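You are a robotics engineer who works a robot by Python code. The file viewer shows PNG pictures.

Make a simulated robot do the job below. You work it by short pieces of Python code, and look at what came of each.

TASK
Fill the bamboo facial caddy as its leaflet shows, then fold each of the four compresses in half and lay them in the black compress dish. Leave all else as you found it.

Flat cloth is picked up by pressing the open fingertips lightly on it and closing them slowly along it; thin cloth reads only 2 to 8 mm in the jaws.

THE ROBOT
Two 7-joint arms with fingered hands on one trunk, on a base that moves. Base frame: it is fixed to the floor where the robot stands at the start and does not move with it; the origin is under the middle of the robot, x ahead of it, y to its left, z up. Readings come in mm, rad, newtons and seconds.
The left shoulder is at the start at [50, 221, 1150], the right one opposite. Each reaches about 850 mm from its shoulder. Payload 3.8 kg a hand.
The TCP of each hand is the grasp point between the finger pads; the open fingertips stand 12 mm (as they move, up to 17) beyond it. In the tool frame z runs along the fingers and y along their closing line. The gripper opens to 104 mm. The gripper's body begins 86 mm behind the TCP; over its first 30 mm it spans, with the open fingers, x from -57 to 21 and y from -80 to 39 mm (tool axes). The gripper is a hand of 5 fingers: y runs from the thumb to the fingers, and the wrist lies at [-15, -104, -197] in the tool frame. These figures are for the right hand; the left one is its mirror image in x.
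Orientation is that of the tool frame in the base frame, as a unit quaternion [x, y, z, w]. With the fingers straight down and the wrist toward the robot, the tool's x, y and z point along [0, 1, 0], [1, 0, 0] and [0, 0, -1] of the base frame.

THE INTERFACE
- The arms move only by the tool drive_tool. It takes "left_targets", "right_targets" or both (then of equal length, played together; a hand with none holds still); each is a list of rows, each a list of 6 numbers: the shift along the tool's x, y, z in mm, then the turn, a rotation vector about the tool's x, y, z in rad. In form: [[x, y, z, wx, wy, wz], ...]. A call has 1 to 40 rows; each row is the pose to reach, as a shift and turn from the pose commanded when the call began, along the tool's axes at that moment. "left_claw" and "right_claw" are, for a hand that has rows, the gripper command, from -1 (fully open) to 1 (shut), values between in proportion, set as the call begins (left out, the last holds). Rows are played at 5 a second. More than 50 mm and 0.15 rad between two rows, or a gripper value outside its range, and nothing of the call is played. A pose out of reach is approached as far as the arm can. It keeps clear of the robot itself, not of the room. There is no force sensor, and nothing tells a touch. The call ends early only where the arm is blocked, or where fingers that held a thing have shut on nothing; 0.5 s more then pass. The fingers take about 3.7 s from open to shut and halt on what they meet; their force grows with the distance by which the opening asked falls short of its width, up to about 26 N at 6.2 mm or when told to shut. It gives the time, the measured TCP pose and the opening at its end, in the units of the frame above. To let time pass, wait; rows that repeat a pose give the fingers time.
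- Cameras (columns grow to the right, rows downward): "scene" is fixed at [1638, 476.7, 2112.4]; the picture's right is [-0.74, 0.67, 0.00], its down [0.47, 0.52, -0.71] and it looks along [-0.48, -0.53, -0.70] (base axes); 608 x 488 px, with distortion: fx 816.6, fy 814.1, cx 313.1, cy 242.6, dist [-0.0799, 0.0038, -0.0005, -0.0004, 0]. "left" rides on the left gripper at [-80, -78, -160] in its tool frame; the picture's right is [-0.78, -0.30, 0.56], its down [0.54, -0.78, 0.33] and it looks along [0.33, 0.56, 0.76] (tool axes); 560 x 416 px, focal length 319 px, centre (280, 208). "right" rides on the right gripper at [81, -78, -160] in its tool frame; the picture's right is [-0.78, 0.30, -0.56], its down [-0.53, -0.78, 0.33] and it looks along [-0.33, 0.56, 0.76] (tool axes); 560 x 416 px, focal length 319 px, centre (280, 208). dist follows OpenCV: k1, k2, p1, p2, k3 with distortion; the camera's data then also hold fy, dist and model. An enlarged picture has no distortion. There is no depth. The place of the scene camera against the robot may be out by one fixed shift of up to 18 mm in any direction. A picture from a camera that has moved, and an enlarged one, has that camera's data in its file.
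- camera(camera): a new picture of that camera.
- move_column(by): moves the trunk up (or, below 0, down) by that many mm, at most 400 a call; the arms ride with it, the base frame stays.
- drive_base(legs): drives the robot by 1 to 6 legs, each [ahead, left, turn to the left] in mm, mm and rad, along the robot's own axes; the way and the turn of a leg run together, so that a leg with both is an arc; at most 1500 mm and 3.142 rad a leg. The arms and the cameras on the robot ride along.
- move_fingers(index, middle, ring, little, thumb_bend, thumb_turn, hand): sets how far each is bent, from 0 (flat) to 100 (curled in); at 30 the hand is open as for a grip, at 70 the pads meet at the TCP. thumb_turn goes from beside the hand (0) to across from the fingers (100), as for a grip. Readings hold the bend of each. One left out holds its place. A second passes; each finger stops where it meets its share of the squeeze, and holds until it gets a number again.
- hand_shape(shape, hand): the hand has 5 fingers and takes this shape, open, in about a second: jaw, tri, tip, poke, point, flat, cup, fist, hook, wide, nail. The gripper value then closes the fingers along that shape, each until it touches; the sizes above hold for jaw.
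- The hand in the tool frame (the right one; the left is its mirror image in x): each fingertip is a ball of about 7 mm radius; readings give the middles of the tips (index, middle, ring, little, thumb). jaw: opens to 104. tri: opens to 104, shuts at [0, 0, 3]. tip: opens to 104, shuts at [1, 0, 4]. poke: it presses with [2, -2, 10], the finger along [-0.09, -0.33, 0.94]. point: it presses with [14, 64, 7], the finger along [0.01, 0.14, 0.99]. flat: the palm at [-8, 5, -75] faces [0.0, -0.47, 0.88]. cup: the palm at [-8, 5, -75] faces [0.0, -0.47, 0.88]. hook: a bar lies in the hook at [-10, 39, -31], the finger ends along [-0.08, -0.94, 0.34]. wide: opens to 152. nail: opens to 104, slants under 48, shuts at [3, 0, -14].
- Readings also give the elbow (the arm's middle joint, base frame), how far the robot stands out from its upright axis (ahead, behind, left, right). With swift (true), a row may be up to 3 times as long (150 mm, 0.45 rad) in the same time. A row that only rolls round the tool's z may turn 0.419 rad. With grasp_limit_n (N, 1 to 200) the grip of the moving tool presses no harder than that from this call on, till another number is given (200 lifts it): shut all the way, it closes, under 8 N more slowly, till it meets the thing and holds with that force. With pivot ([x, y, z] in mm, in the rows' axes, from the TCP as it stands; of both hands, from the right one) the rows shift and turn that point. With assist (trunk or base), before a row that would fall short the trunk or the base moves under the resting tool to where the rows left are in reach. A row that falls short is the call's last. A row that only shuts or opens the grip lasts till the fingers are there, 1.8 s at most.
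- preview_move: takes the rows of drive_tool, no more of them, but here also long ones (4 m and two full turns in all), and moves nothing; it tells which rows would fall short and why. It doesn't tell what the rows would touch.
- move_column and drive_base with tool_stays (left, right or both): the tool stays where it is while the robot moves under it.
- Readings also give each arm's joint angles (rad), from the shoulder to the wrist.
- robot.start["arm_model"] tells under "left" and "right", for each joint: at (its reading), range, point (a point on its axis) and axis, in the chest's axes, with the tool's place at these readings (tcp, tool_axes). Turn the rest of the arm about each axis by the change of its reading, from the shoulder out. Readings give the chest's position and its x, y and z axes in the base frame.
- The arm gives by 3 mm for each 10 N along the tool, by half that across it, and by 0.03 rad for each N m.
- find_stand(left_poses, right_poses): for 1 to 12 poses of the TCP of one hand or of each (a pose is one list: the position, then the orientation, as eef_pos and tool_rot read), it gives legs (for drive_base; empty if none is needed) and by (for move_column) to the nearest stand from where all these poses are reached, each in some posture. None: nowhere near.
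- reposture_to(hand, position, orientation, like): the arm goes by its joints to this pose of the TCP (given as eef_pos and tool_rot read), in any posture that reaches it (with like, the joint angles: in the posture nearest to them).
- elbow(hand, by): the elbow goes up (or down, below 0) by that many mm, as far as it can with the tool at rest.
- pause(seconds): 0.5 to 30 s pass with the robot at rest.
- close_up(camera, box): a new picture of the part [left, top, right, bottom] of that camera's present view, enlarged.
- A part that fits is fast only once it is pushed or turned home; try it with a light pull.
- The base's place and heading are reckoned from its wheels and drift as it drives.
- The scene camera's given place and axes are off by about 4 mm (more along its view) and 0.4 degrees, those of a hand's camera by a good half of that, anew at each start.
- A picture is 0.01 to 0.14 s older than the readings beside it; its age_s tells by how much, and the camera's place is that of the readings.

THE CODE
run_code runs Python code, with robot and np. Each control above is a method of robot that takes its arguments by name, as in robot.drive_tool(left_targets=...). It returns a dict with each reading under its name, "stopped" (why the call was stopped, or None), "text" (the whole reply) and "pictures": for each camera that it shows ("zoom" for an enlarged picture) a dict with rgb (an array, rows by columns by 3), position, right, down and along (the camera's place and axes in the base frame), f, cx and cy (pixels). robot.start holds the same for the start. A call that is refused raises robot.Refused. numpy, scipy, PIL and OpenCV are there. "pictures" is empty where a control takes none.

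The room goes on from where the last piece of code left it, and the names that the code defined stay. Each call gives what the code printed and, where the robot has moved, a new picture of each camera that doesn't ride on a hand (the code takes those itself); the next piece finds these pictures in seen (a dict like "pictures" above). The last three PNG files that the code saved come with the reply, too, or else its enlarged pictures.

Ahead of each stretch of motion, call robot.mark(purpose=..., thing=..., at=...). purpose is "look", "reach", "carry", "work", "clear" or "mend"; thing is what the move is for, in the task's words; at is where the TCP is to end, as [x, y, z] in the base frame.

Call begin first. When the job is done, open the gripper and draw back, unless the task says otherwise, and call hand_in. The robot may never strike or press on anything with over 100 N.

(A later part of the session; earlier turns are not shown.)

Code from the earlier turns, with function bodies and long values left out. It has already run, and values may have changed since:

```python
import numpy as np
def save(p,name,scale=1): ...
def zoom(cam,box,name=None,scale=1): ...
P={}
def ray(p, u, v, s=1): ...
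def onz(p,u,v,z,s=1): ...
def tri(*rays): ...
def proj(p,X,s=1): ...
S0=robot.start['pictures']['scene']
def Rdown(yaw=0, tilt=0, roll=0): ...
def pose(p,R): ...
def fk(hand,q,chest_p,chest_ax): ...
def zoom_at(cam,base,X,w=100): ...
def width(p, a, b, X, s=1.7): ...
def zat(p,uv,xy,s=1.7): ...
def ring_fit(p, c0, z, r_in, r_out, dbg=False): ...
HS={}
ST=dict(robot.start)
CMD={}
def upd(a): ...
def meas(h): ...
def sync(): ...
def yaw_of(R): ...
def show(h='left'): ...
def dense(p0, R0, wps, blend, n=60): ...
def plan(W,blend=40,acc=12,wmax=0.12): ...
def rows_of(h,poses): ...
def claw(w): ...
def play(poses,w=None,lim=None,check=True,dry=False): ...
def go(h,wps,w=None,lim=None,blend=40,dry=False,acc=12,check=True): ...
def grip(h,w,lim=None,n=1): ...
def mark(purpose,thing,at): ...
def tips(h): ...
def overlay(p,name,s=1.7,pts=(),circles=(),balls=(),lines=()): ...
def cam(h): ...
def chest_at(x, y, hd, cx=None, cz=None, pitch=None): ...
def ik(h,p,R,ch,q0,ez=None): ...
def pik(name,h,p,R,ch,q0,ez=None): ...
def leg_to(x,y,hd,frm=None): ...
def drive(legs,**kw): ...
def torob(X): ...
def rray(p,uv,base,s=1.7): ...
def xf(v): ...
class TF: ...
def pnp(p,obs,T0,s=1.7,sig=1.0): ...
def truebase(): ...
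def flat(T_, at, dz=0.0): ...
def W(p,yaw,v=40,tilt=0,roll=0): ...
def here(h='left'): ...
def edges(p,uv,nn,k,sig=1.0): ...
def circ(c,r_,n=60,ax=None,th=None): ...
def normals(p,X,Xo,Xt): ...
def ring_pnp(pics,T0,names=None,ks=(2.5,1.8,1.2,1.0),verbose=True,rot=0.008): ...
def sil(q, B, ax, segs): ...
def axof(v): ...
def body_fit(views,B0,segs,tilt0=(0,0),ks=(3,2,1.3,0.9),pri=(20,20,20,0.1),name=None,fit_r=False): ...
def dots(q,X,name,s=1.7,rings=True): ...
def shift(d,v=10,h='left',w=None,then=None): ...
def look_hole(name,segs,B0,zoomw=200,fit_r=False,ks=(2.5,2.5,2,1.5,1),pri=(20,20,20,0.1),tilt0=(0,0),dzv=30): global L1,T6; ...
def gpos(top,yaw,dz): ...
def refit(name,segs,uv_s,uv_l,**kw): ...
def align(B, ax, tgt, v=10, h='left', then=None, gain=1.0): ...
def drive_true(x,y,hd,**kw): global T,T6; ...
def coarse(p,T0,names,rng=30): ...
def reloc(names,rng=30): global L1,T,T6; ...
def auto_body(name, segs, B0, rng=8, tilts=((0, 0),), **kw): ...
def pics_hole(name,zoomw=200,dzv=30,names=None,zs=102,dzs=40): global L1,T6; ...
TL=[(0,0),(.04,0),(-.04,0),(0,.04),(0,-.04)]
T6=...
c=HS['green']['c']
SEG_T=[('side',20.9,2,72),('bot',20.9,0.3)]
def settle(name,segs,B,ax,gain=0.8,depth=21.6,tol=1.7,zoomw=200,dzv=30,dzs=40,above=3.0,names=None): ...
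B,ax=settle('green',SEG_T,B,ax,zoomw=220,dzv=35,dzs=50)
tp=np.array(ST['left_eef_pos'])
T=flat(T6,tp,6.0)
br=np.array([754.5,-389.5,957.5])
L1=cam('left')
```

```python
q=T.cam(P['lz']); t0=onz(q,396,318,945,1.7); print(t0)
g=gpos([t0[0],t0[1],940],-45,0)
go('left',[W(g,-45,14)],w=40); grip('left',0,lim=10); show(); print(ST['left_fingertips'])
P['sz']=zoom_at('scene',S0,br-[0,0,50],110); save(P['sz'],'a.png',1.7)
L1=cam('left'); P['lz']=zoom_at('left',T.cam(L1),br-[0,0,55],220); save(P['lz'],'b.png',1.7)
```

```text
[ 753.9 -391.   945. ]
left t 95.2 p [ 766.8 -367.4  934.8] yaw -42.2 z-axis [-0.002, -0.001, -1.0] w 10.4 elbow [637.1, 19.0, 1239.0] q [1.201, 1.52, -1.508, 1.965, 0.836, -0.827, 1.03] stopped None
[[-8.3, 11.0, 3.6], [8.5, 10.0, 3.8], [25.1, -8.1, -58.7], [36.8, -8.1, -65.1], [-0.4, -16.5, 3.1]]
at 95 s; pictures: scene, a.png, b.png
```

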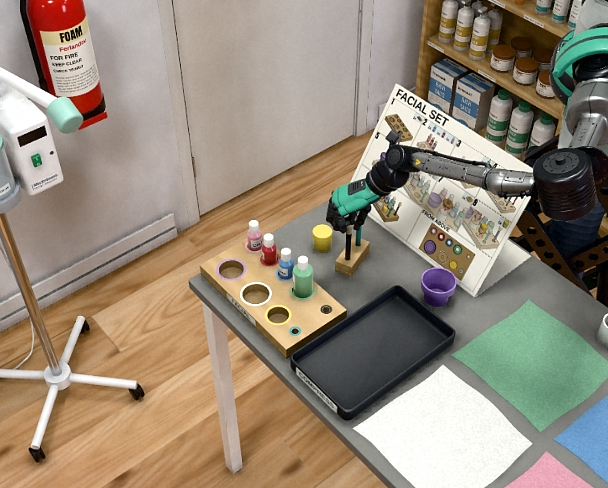

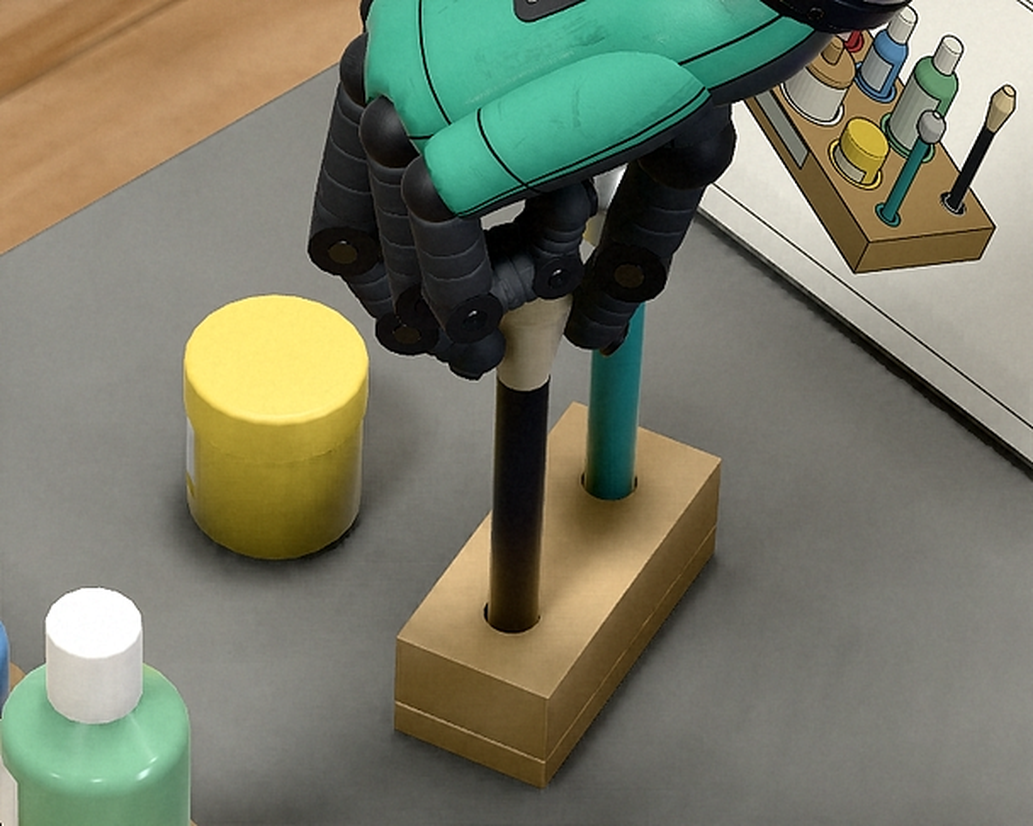

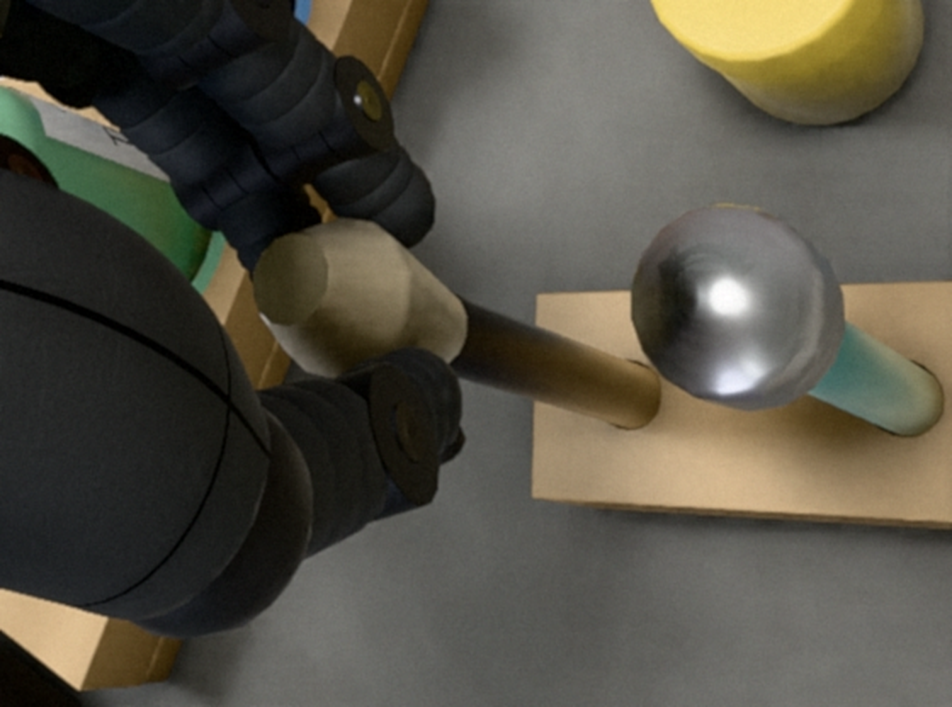

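```python
c=HS['black']['c']
mark('carry','brush',T.inv()(c+[0,0,98]))
go('left',[W(g+[0,0,35],-45,12),W(g+[0,0,65],-45,20),W(c+[-12,-10,160],-45),W(c+[1,-3.5,120+13],-45,15)],blend=[0,22,20]); show()
SEG_B=[('side',6.05,1,80),('bot',6.05,0.2)]
pics_hole('black',zoomw=220,dzv=35,dzs=50)
B,ax=auto_body('black',SEG_B,c+[0,0,12],rng=10,tilts=TL,ks=(2,1.5,1))
```

```text
left t 98.1 p [ 895.7 -285.   970.1] yaw -42.2 z-axis [0.0, 0.0, -1.0] w 12.3 elbow [626.1, 42.0, 1253.2] q [1.192, 1.618, -1.41, 1.597, 1.356, -0.688, 0.368] stopped None
ring pnp n 517 med mm 0.15 d [ 0.8  1.5 -0.6] [-0.08, -0.24, 0.23]
coarse body 15.8 [ 885.3 -315.2  860. ] (0, 0)
body B [884.9, -315.1, 858.91] tilt deg [0.77, -0.04] dr -0.00 n [118, 117] med 0.22
off [-2.41, -0.86, 15.91] in hand [  -4.9    2.8 -116.8]
at 98 s; pictures: scene, a.png, b.png
```

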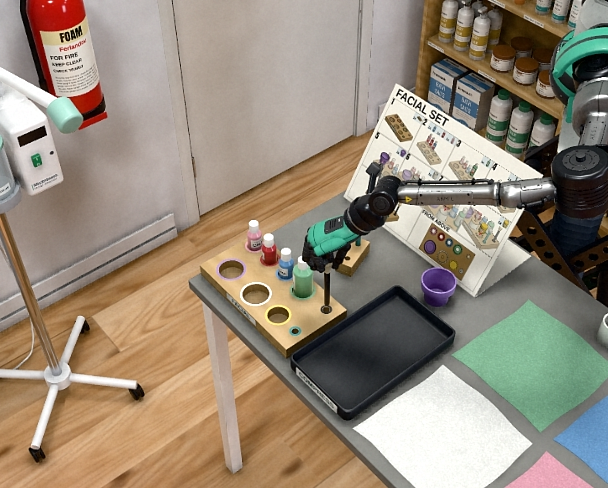

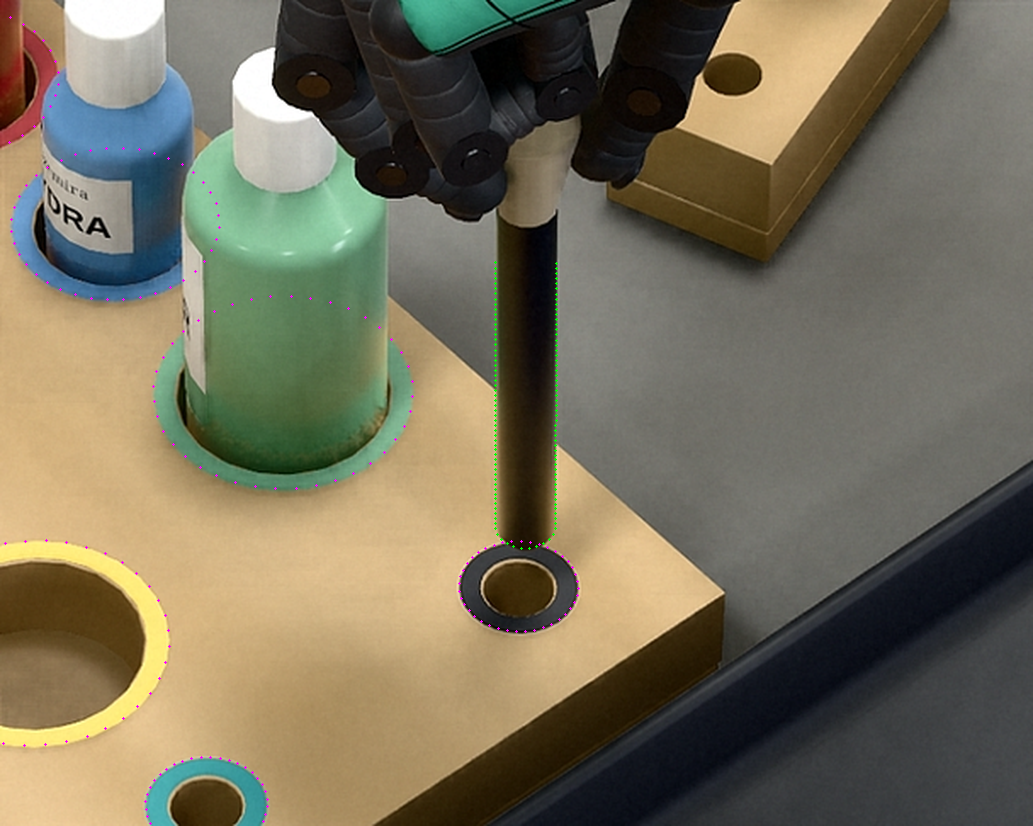

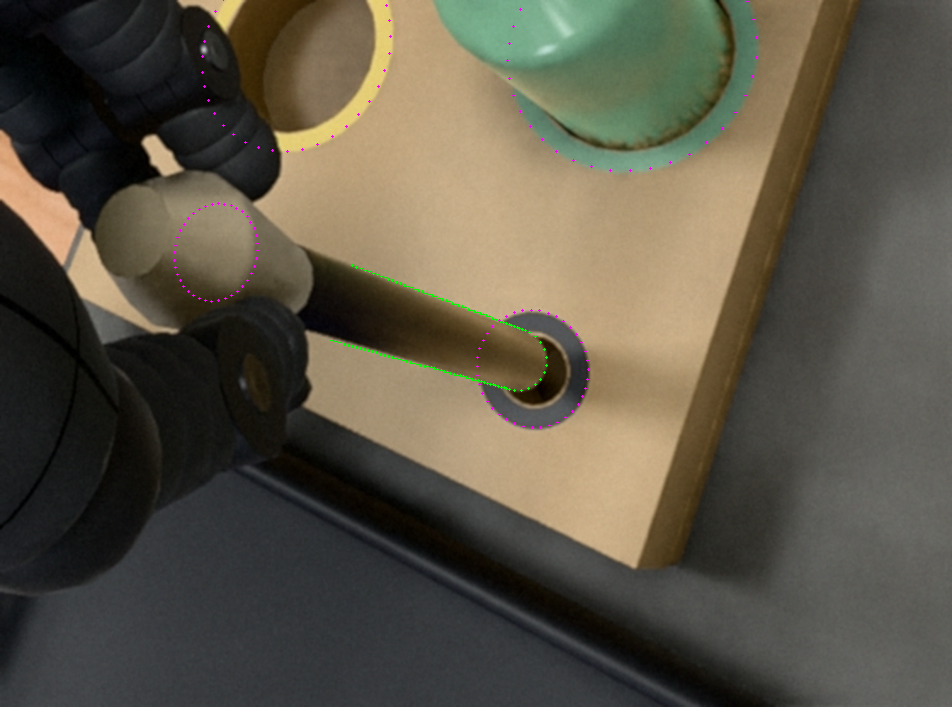

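```python
SEG_B=[('side',5.9,1,80),('bot',5.9,0.2)]
B,ax=settle('black',SEG_B,B,ax,gain=0.0,zoomw=200,dzv=35,dzs=50,above=3.5,tol=1.4)
```

```text
ring pnp n 519 med mm 0.15 d [-0.4 -0.6  0.4] [0.03, 0.09, -0.06]
body B [887.93, -314.26, 846.38] tilt deg [0.54, -0.1] dr -0.00 n [115, 115] med 0.13
off [0.63, -0.03, 3.38]
left t 100.3 p [ 898.1 -284.   934.4] yaw -42.2 z-axis [0.001, -0.002, -1.0] w 12.2 elbow [630.9, 32.9, 1245.0] q [1.136, 1.578, -1.447, 1.548, 1.337, -0.595, 0.387] stopped None
meas-cmd [ 0.5 -0.4  1.8]
at 100 s; pictures: scene, a.png, b.png, c.png
```

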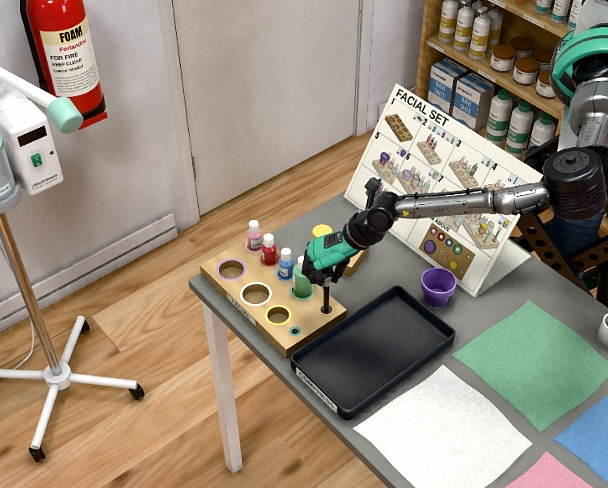

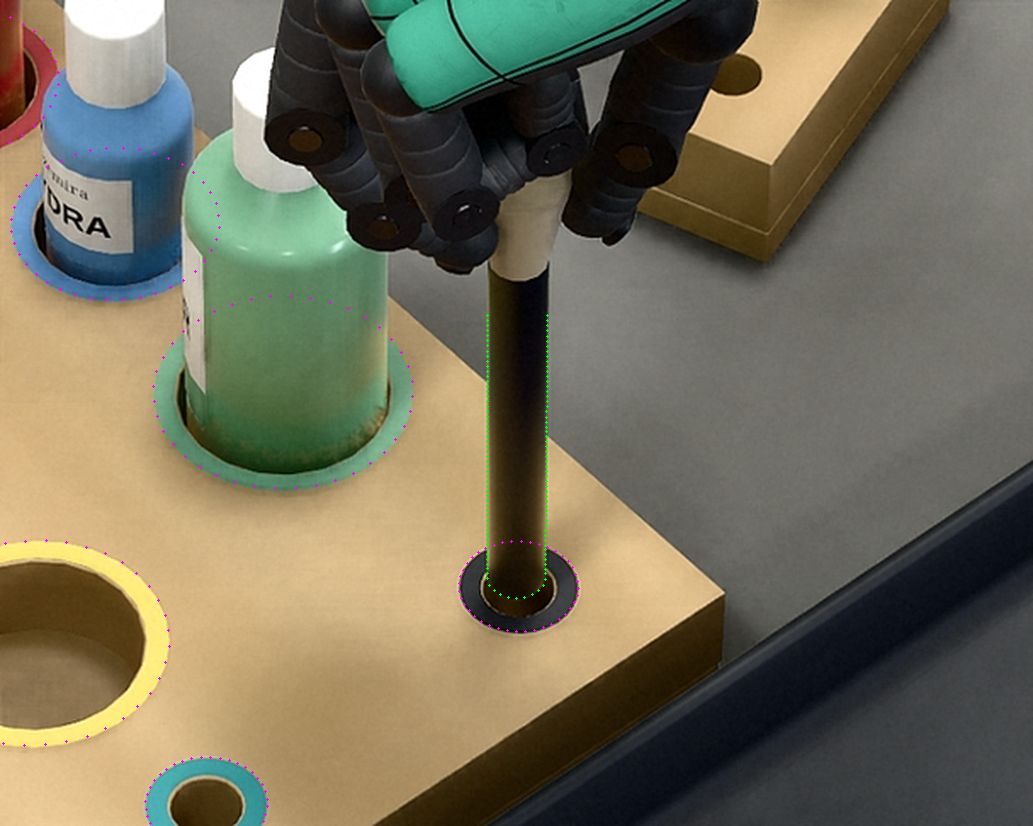

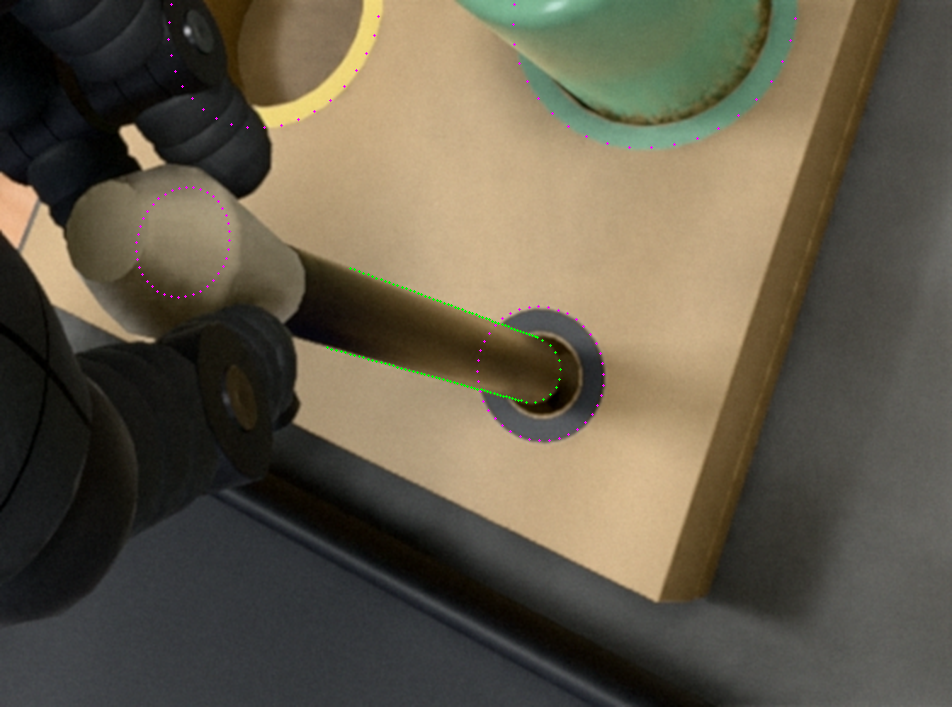

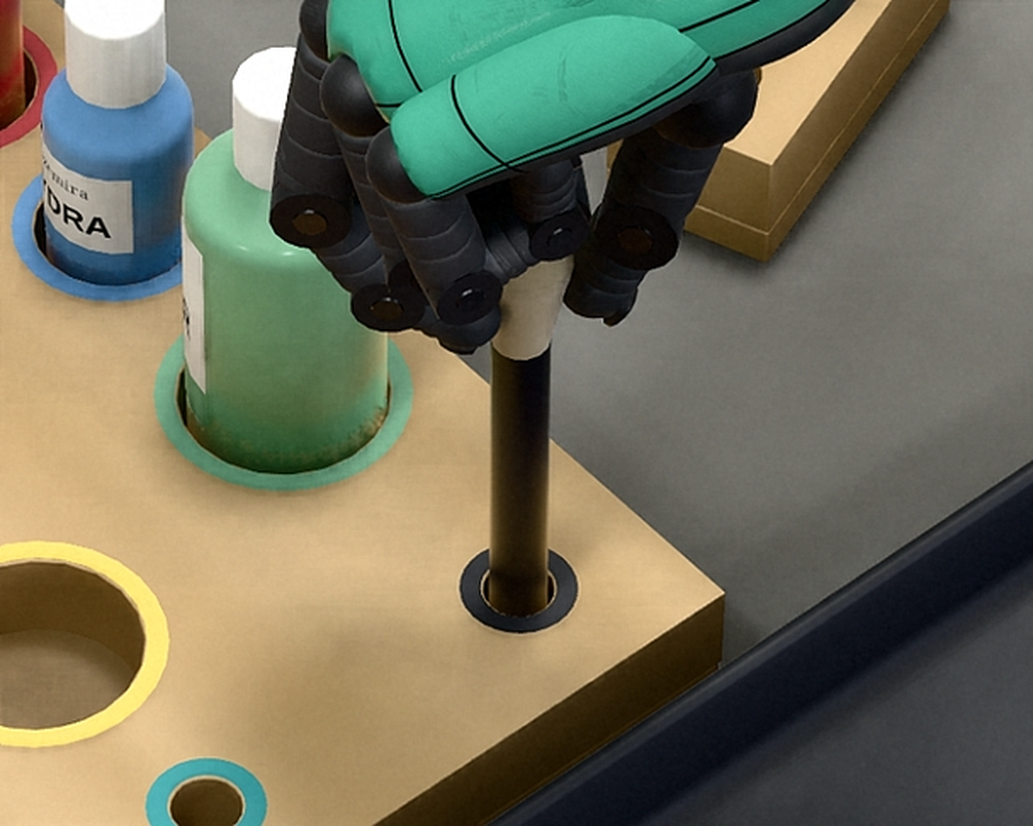

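```python
tp=np.array(ST['left_eef_pos'])
mark('clear','brush',tp+[0,0,60])
grip('left',42)
ro=np.array([707,-406,932.])
mark('reach','teal roller',T.inv()(ro+[0,0,3]))
p_,_=here()
go('left',[W([p_[0],p_[1],1005],-45,22),W(ro+[20,8,70],-45),W(ro+[1,-2.3,36],-45,20)],w=48,blend=22); show()
L1=cam('left'); P['lz']=zoom_at('left',T.cam(L1),ro-[0,0,35],200)
overlay(T.cam(P['lz']),'b.png',circles=[(ro+[0,0,4],12),(ro-[0,0,5],12),([707.2,-406.2,843],7)],balls=[(T(t),7) for t in tips('left')])
P['sz']=zoom_at('scene',S0,ro-[0,0,20],102); overlay(P['sz'],'a.png',circles=[(ro+[0,0,4],12),(ro-[0,0,5],12)],balls=[(T(t),7) for t in tips('left')])
```

```text
left t 104.8 p [ 720.2 -384.7  962.7] yaw -42.2 z-axis [-0.002, -0.001, -1.0] w 47.4 elbow [638.9, 17.1, 1238.1] q [1.096, 1.508, -1.332, 2.114, 0.808, -0.986, 1.121] stopped None
at 105 s; pictures: scene, b.png, a.png
```

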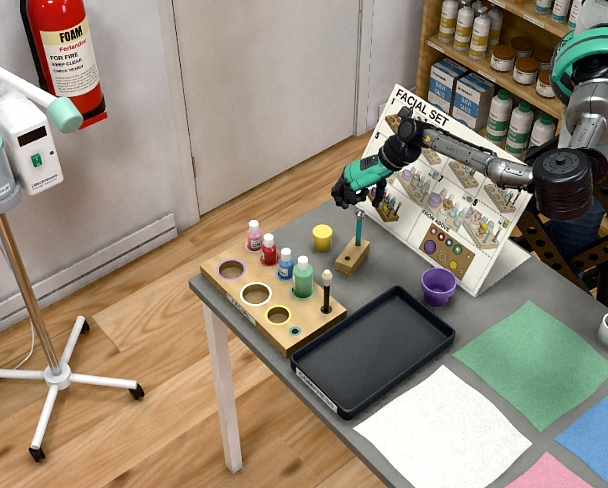

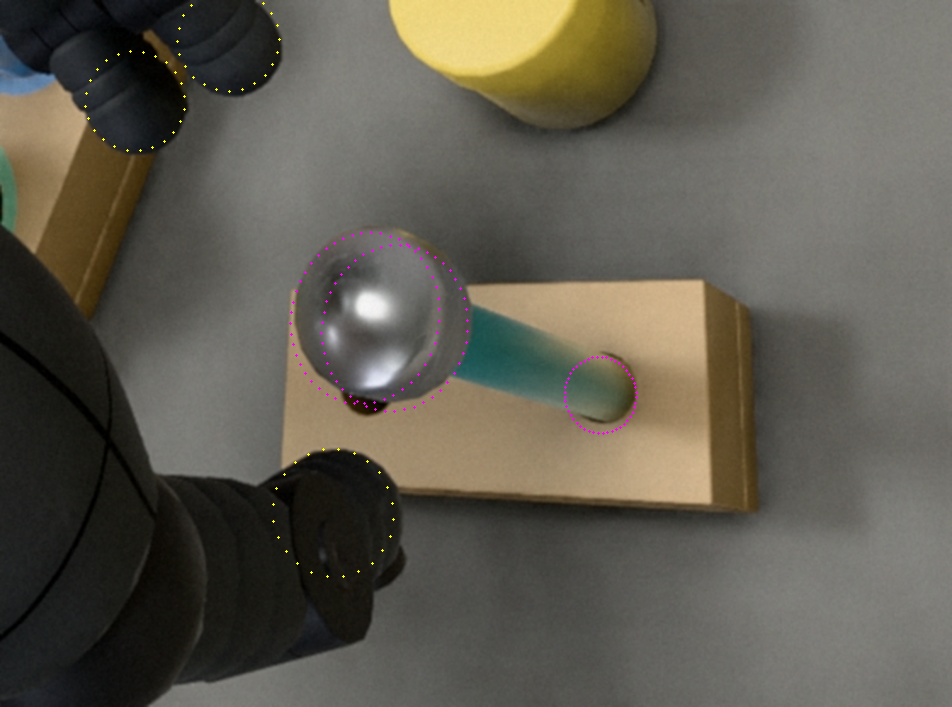

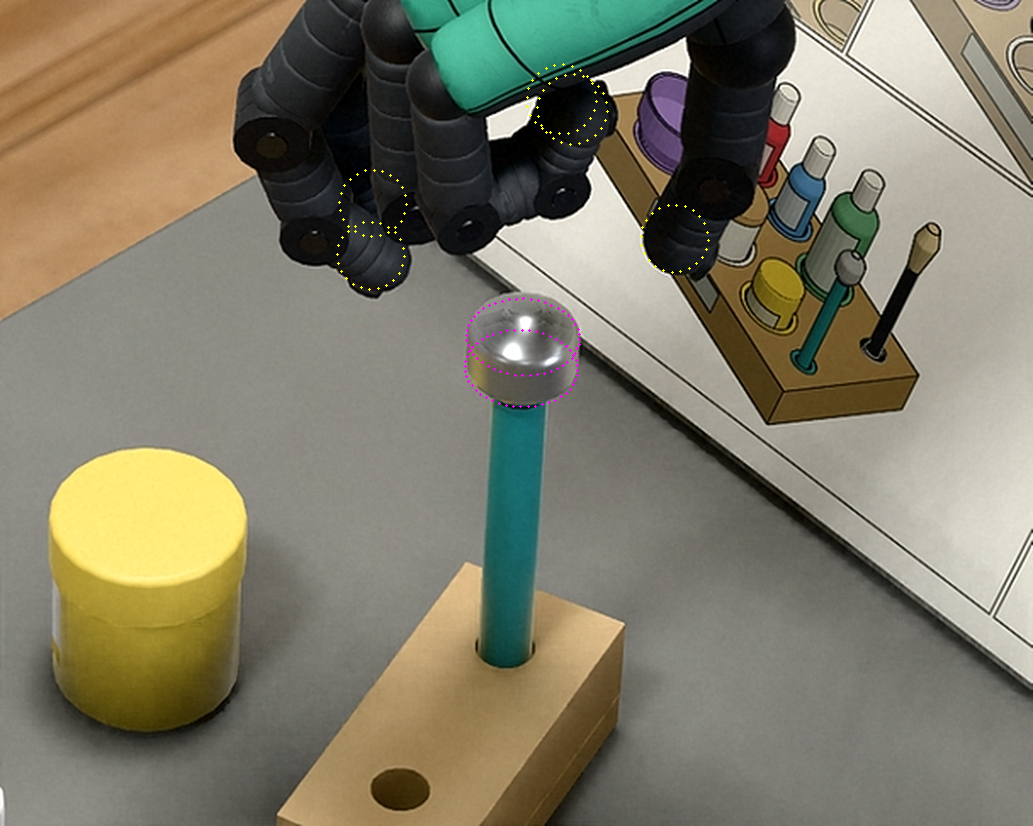

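```python
q=T.cam(P['lz']); t0=onz(q,382,315,931.5,1.7); print(t0)
g=gpos([t0[0],t0[1],935],-45,0)
go('left',[W(g,-45,14)],w=42); grip('left',0,lim=12); show(); print(ST['left_fingertips'])
P['sz']=zoom_at('scene',S0,ro-[0,0,30],102); save(P['sz'],'c.png',1.7)
c=HS['teal']['c']
mark('carry','teal roller',T.inv()(c+[0,0,92]))
go('left',[W(g+[0,0,33],-45,12),W(g+[0,0,65],-45,20),W([830,-262,1015],-42),W([962,-258,1010],-40),W(c+[1,-3.5,145],-40,25),W(c+[1,-3.5,113+13],-40,15)],blend=[0,22,55,35,10]); show()
SEG_R=[('side',5.9,1,80),('bot',5.9,0.2)]
pics_hole('teal',zoomw=220,dzv=35,dzs=50)
B,ax=auto_body('teal',SEG_R,c+[0,0,13],rng=12,tilts=TL,ks=(2,1.5,1))
```

```text
[ 706.8 -407.1  931.5]
left t 108.2 p [ 720.6 -385.2  929.8] yaw -42.2 z-axis [-0.002, -0.001, -1.0] w 16.3 elbow [641.0, 9.1, 1228.9] q [1.04, 1.471, -1.365, 2.072, 0.721, -0.932, 1.176] stopped None
[[-8.7, 15.2, 3.1], [8.6, 13.6, 3.6], [24.4, -7.3, -60.8], [35.3, -7.9, -66.5], [0.4, -16.8, 3.9]]
left t 112.3 p [ 980.1 -280.4  963.7] yaw -37.1 z-axis [0.001, -0.002, -1.0] w 15.8 elbow [647.8, -11.0, 1227.9] q [1.169, 1.403, -1.325, 1.155, 1.504, -0.719, 0.131] stopped None
ring pnp n 479 med mm 0.12 d [0.9 0.7 1.4] [-0.08, -0.17, 0.1]
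coarse body 15.7 [ 970. -318.  857.] (0, 0)
body B [970.11, -318.3, 856.04] tilt deg [-0.07, 0.51] dr -0.00 n [117, 117] med 0.10
off [-1.84, -4.32, 13.04] in hand [  -4.4   -0.4 -112.4]
at 112 s; pictures: scene, c.png, a.png, b.png
```

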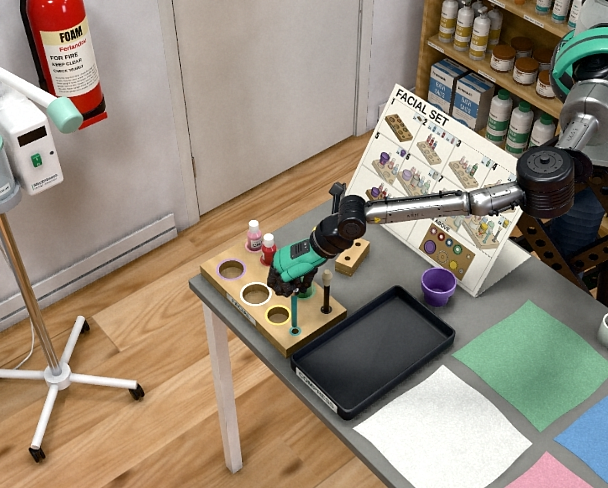

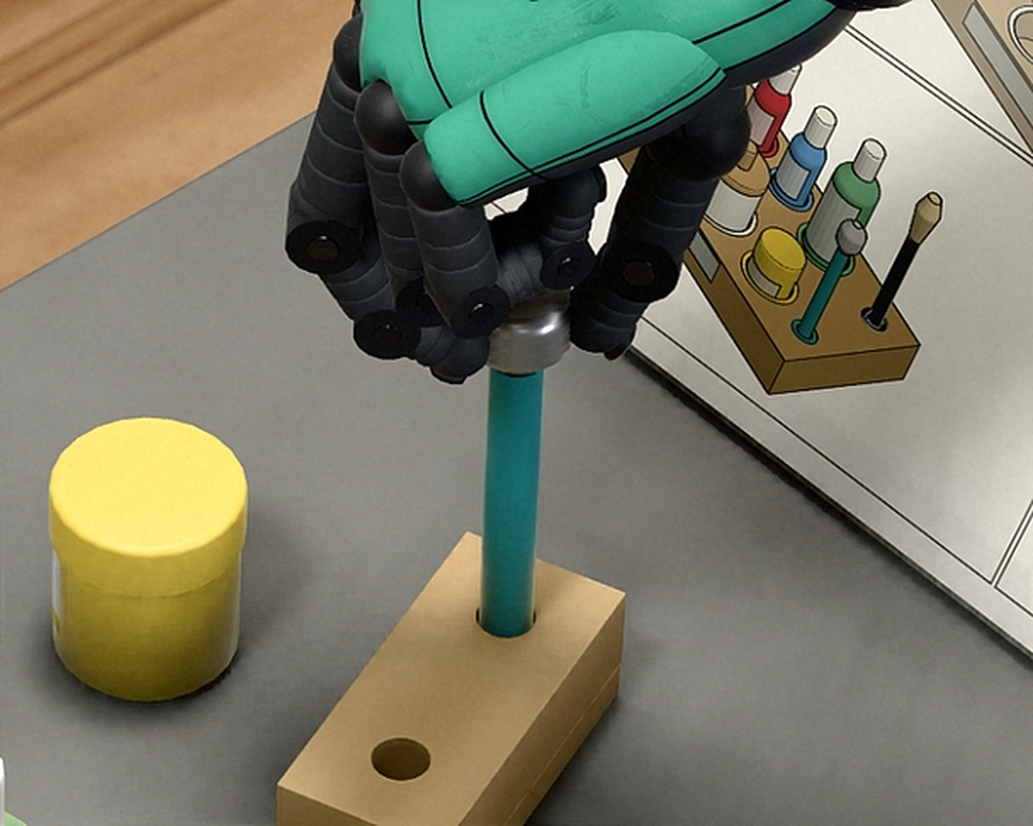

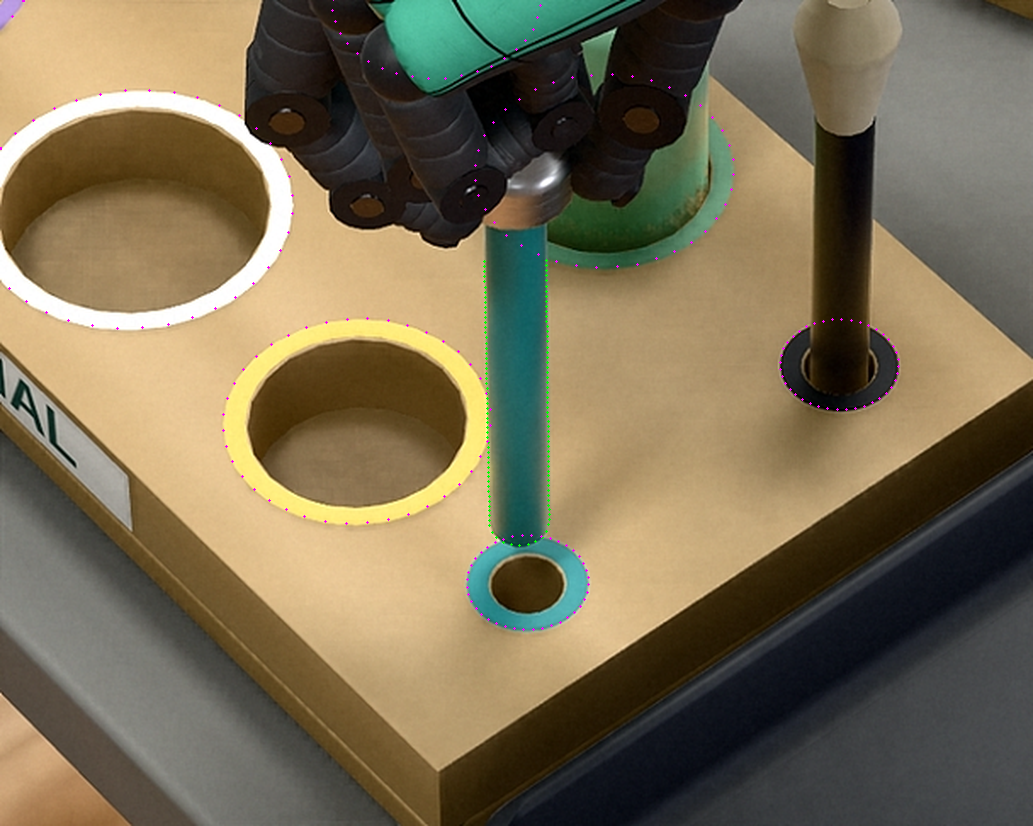

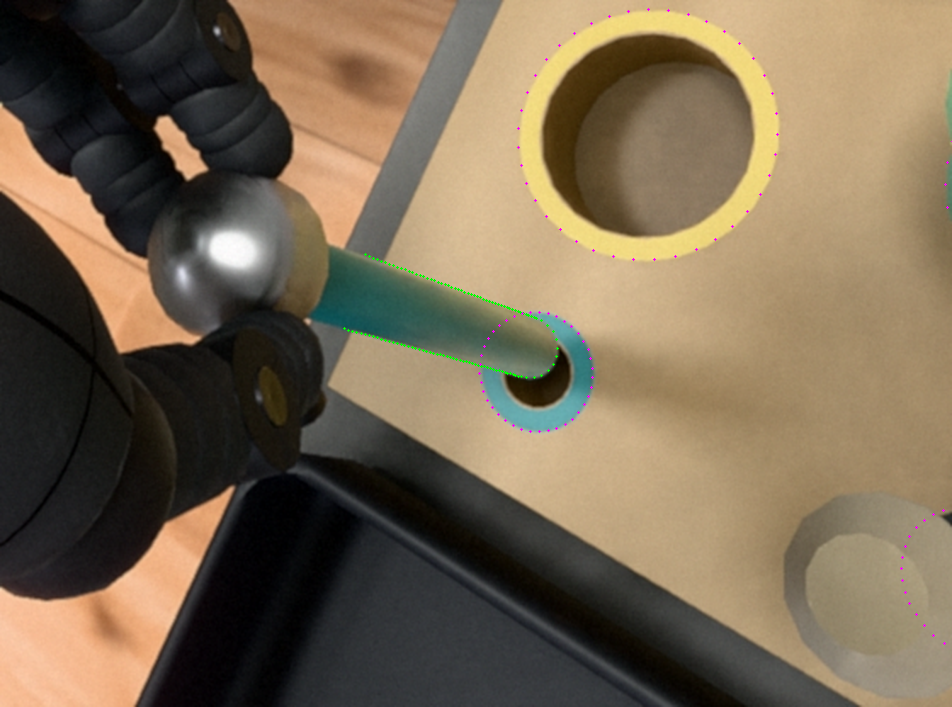

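```python
B,ax=settle('teal',SEG_R,B,ax,gain=0.0,zoomw=200,dzv=35,dzs=50,above=3.5,tol=1.4)
```

```text
ring pnp n 450 med mm 0.11 d [0.4 0.3 0. ] [0.01, -0.08, 0.08]
body B [972.56, -313.92, 846.23] tilt deg [0.17, 0.63] dr -0.00 n [117, 117] med 0.15
off [0.61, 0.06, 3.23]
left t 114.2 p [ 982.5 -276.2  930.6] yaw -37.1 z-axis [0.002, -0.004, -1.0] w 16.0 elbow [650.1, -18.0, 1218.9] q [1.105, 1.368, -1.337, 1.098, 1.548, -0.639, 0.096] stopped None
meas-cmd [ 1.1 -0.6  2. ]
at 114 s; pictures: scene, a.png, b.png, c.png
```

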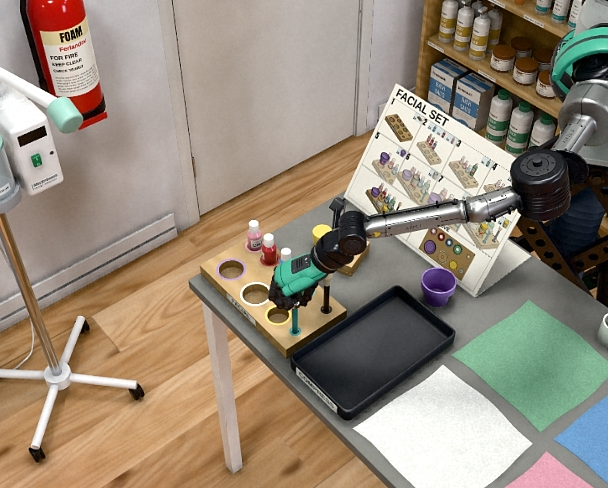

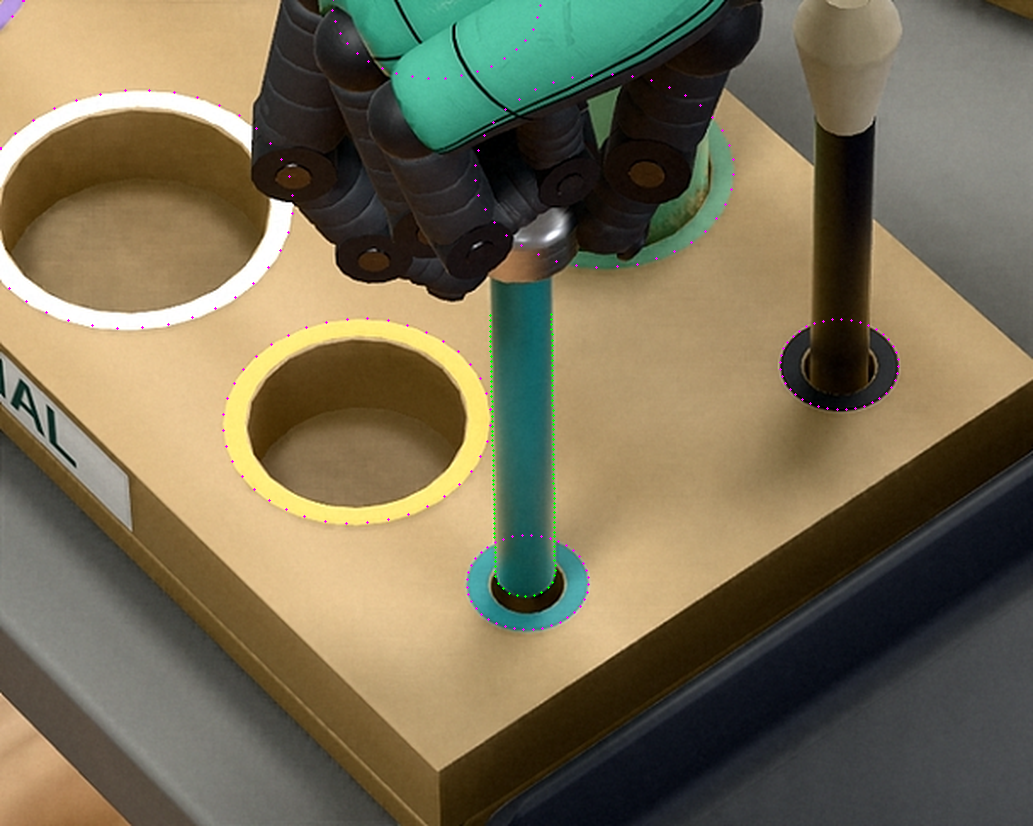

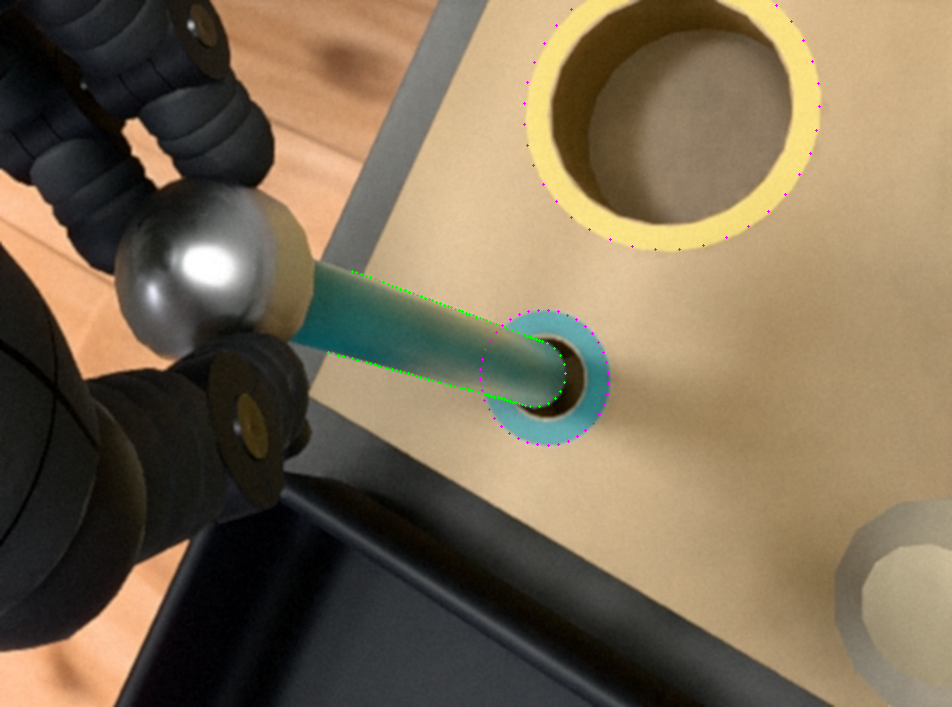

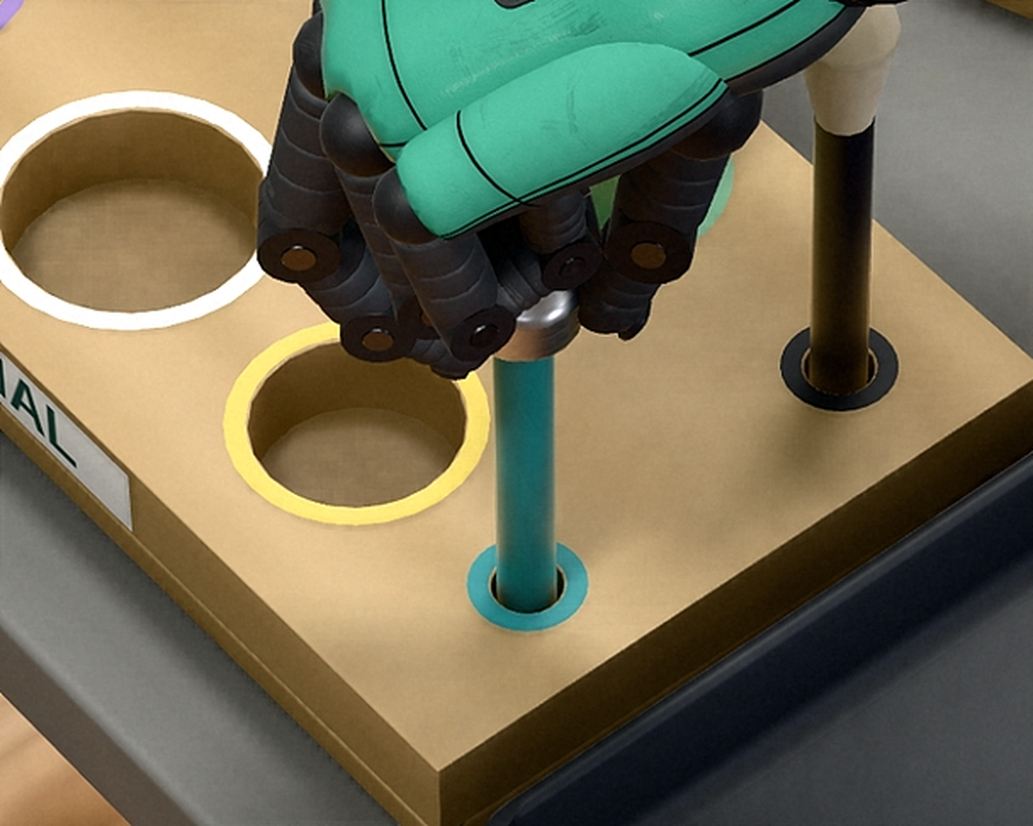

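```python
tp=np.array(ST['left_eef_pos'])
mark('clear','teal roller',tp+[0,0,70])
grip('left',44)
bo=np.array([675.2,-200.6,868.])
p_,_=here()
go('left',[W([p_[0],p_[1],962],-40,22)],check=False) if False else None
mark('reach','purple bowl',T.inv()(bo-[0,0,4]))
pl=plan({'left':[W([p_[0],p_[1],1005],-40,22),W([900,-250,1010],-46),W(bo+[15,-3,85],-60),W(bo+[0,-2.3,36],-60,22)]},blend=[22,40,25])
play(pl,w=48); show()
L1=cam('left'); P['lz']=zoom_at('left',T.cam(L1),bo-[0,0,15],260)
overlay(T.cam(P['lz']),'b.png',circles=[(bo,36.8),(bo-[0,0,55],25.8)],balls=[(T(t),7) for t in tips('left')])
P['sz']=zoom_at('scene',S0,bo,102); overlay(P['sz'],'a.png',circles=[(bo,36.8),(bo-[0,0,20],36.8),(bo-[0,0,55],25.8)],balls=[(T(t),7) for t in tips('left')])
```

```text
left t 119.4 p [ 677.6 -180.7  898.6] yaw -57.2 z-axis [0.001, -0.002, -1.0] w 47.0 elbow [512.1, 150.9, 1292.1] q [1.276, 2.168, -1.948, 2.307, 0.873, -0.346, 0.51] stopped None
at 119 s; pictures: scene, b.png, a.png
```

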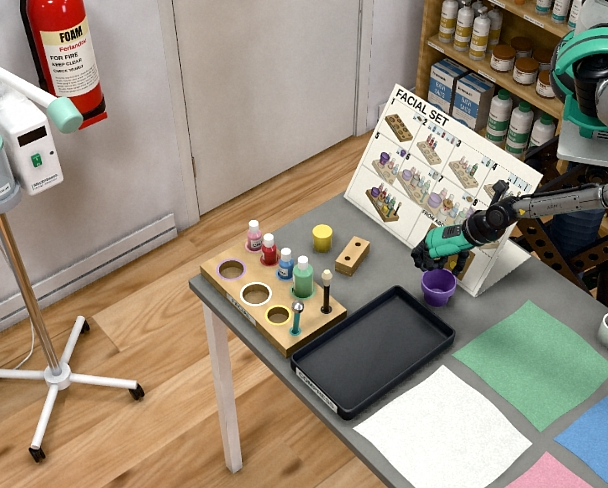

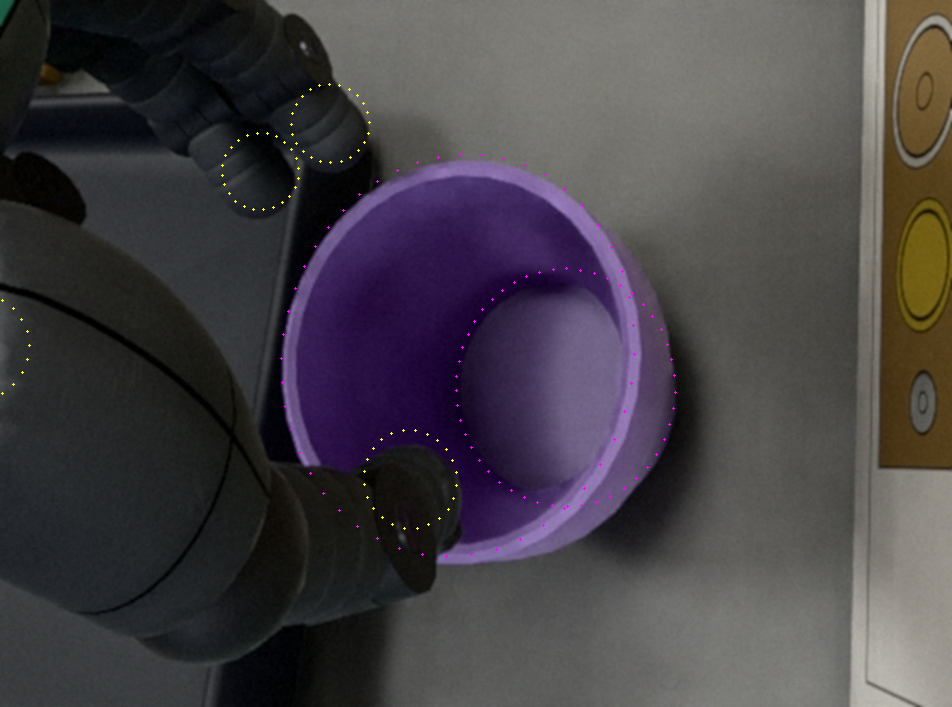

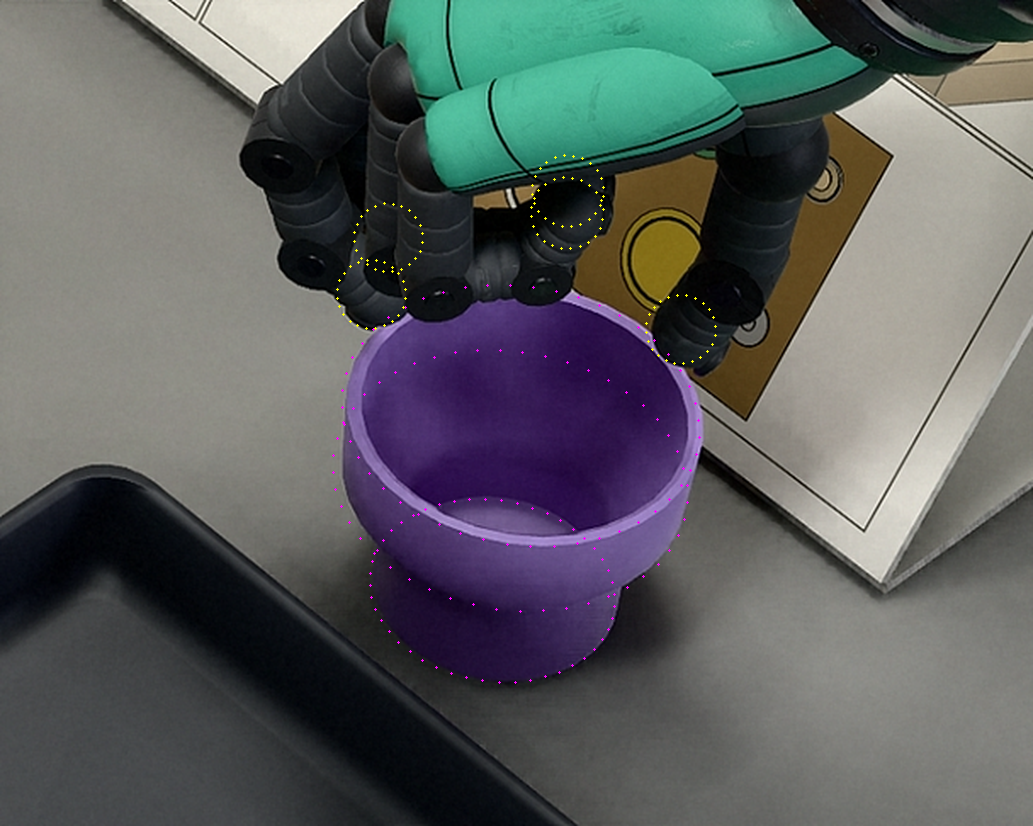

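```python
q=T.cam(P['lz']); t0=onz(q,462,362,868,1.7); print(t0)
g=np.array([t0[0],t0[1],862])-Rdown(-60)@np.array([1.0,-1.5,0])
go('left',[W(g+[0,0,24],-60,2.4),W(g,-60,11)],w=94,blend=0); show()
grip('left',0,lim=9); show(); print(ST['left_fingertips'])
P['sz']=zoom_at('scene',S0,bo,102); save(P['sz'],'a.png',1.7)
L1=cam('left'); P['lz']=zoom_at('left',T.cam(L1),bo-[0,0,15],300); save(P['lz'],'b.png',1.7)
```

```text
[ 670.7 -197.5  868. ]
left t 121.9 p [ 672.8 -177.7  856.4] yaw -57.2 z-axis [-0.002, -0.001, -1.0] w 94.6 elbow [520.0, 149.0, 1262.0] q [1.431, 2.115, -2.178, 2.231, 0.661, -0.321, 0.627] stopped None
left t 124.0 p [ 672.7 -177.8  856.3] yaw -57.2 z-axis [-0.002, -0.001, -1.0] w 67.0 elbow [520.0, 149.0, 1262.0] q [1.433, 2.115, -2.18, 2.231, 0.66, -0.321, 0.627] stopped None
[[-9.3, 38.7, 3.8], [9.7, 38.7, 4.0], [24.6, -7.0, -60.2], [36.2, -6.7, -66.9], [-0.4, -43.3, 3.4]]
at 124 s; pictures: scene, a.png, b.png
```

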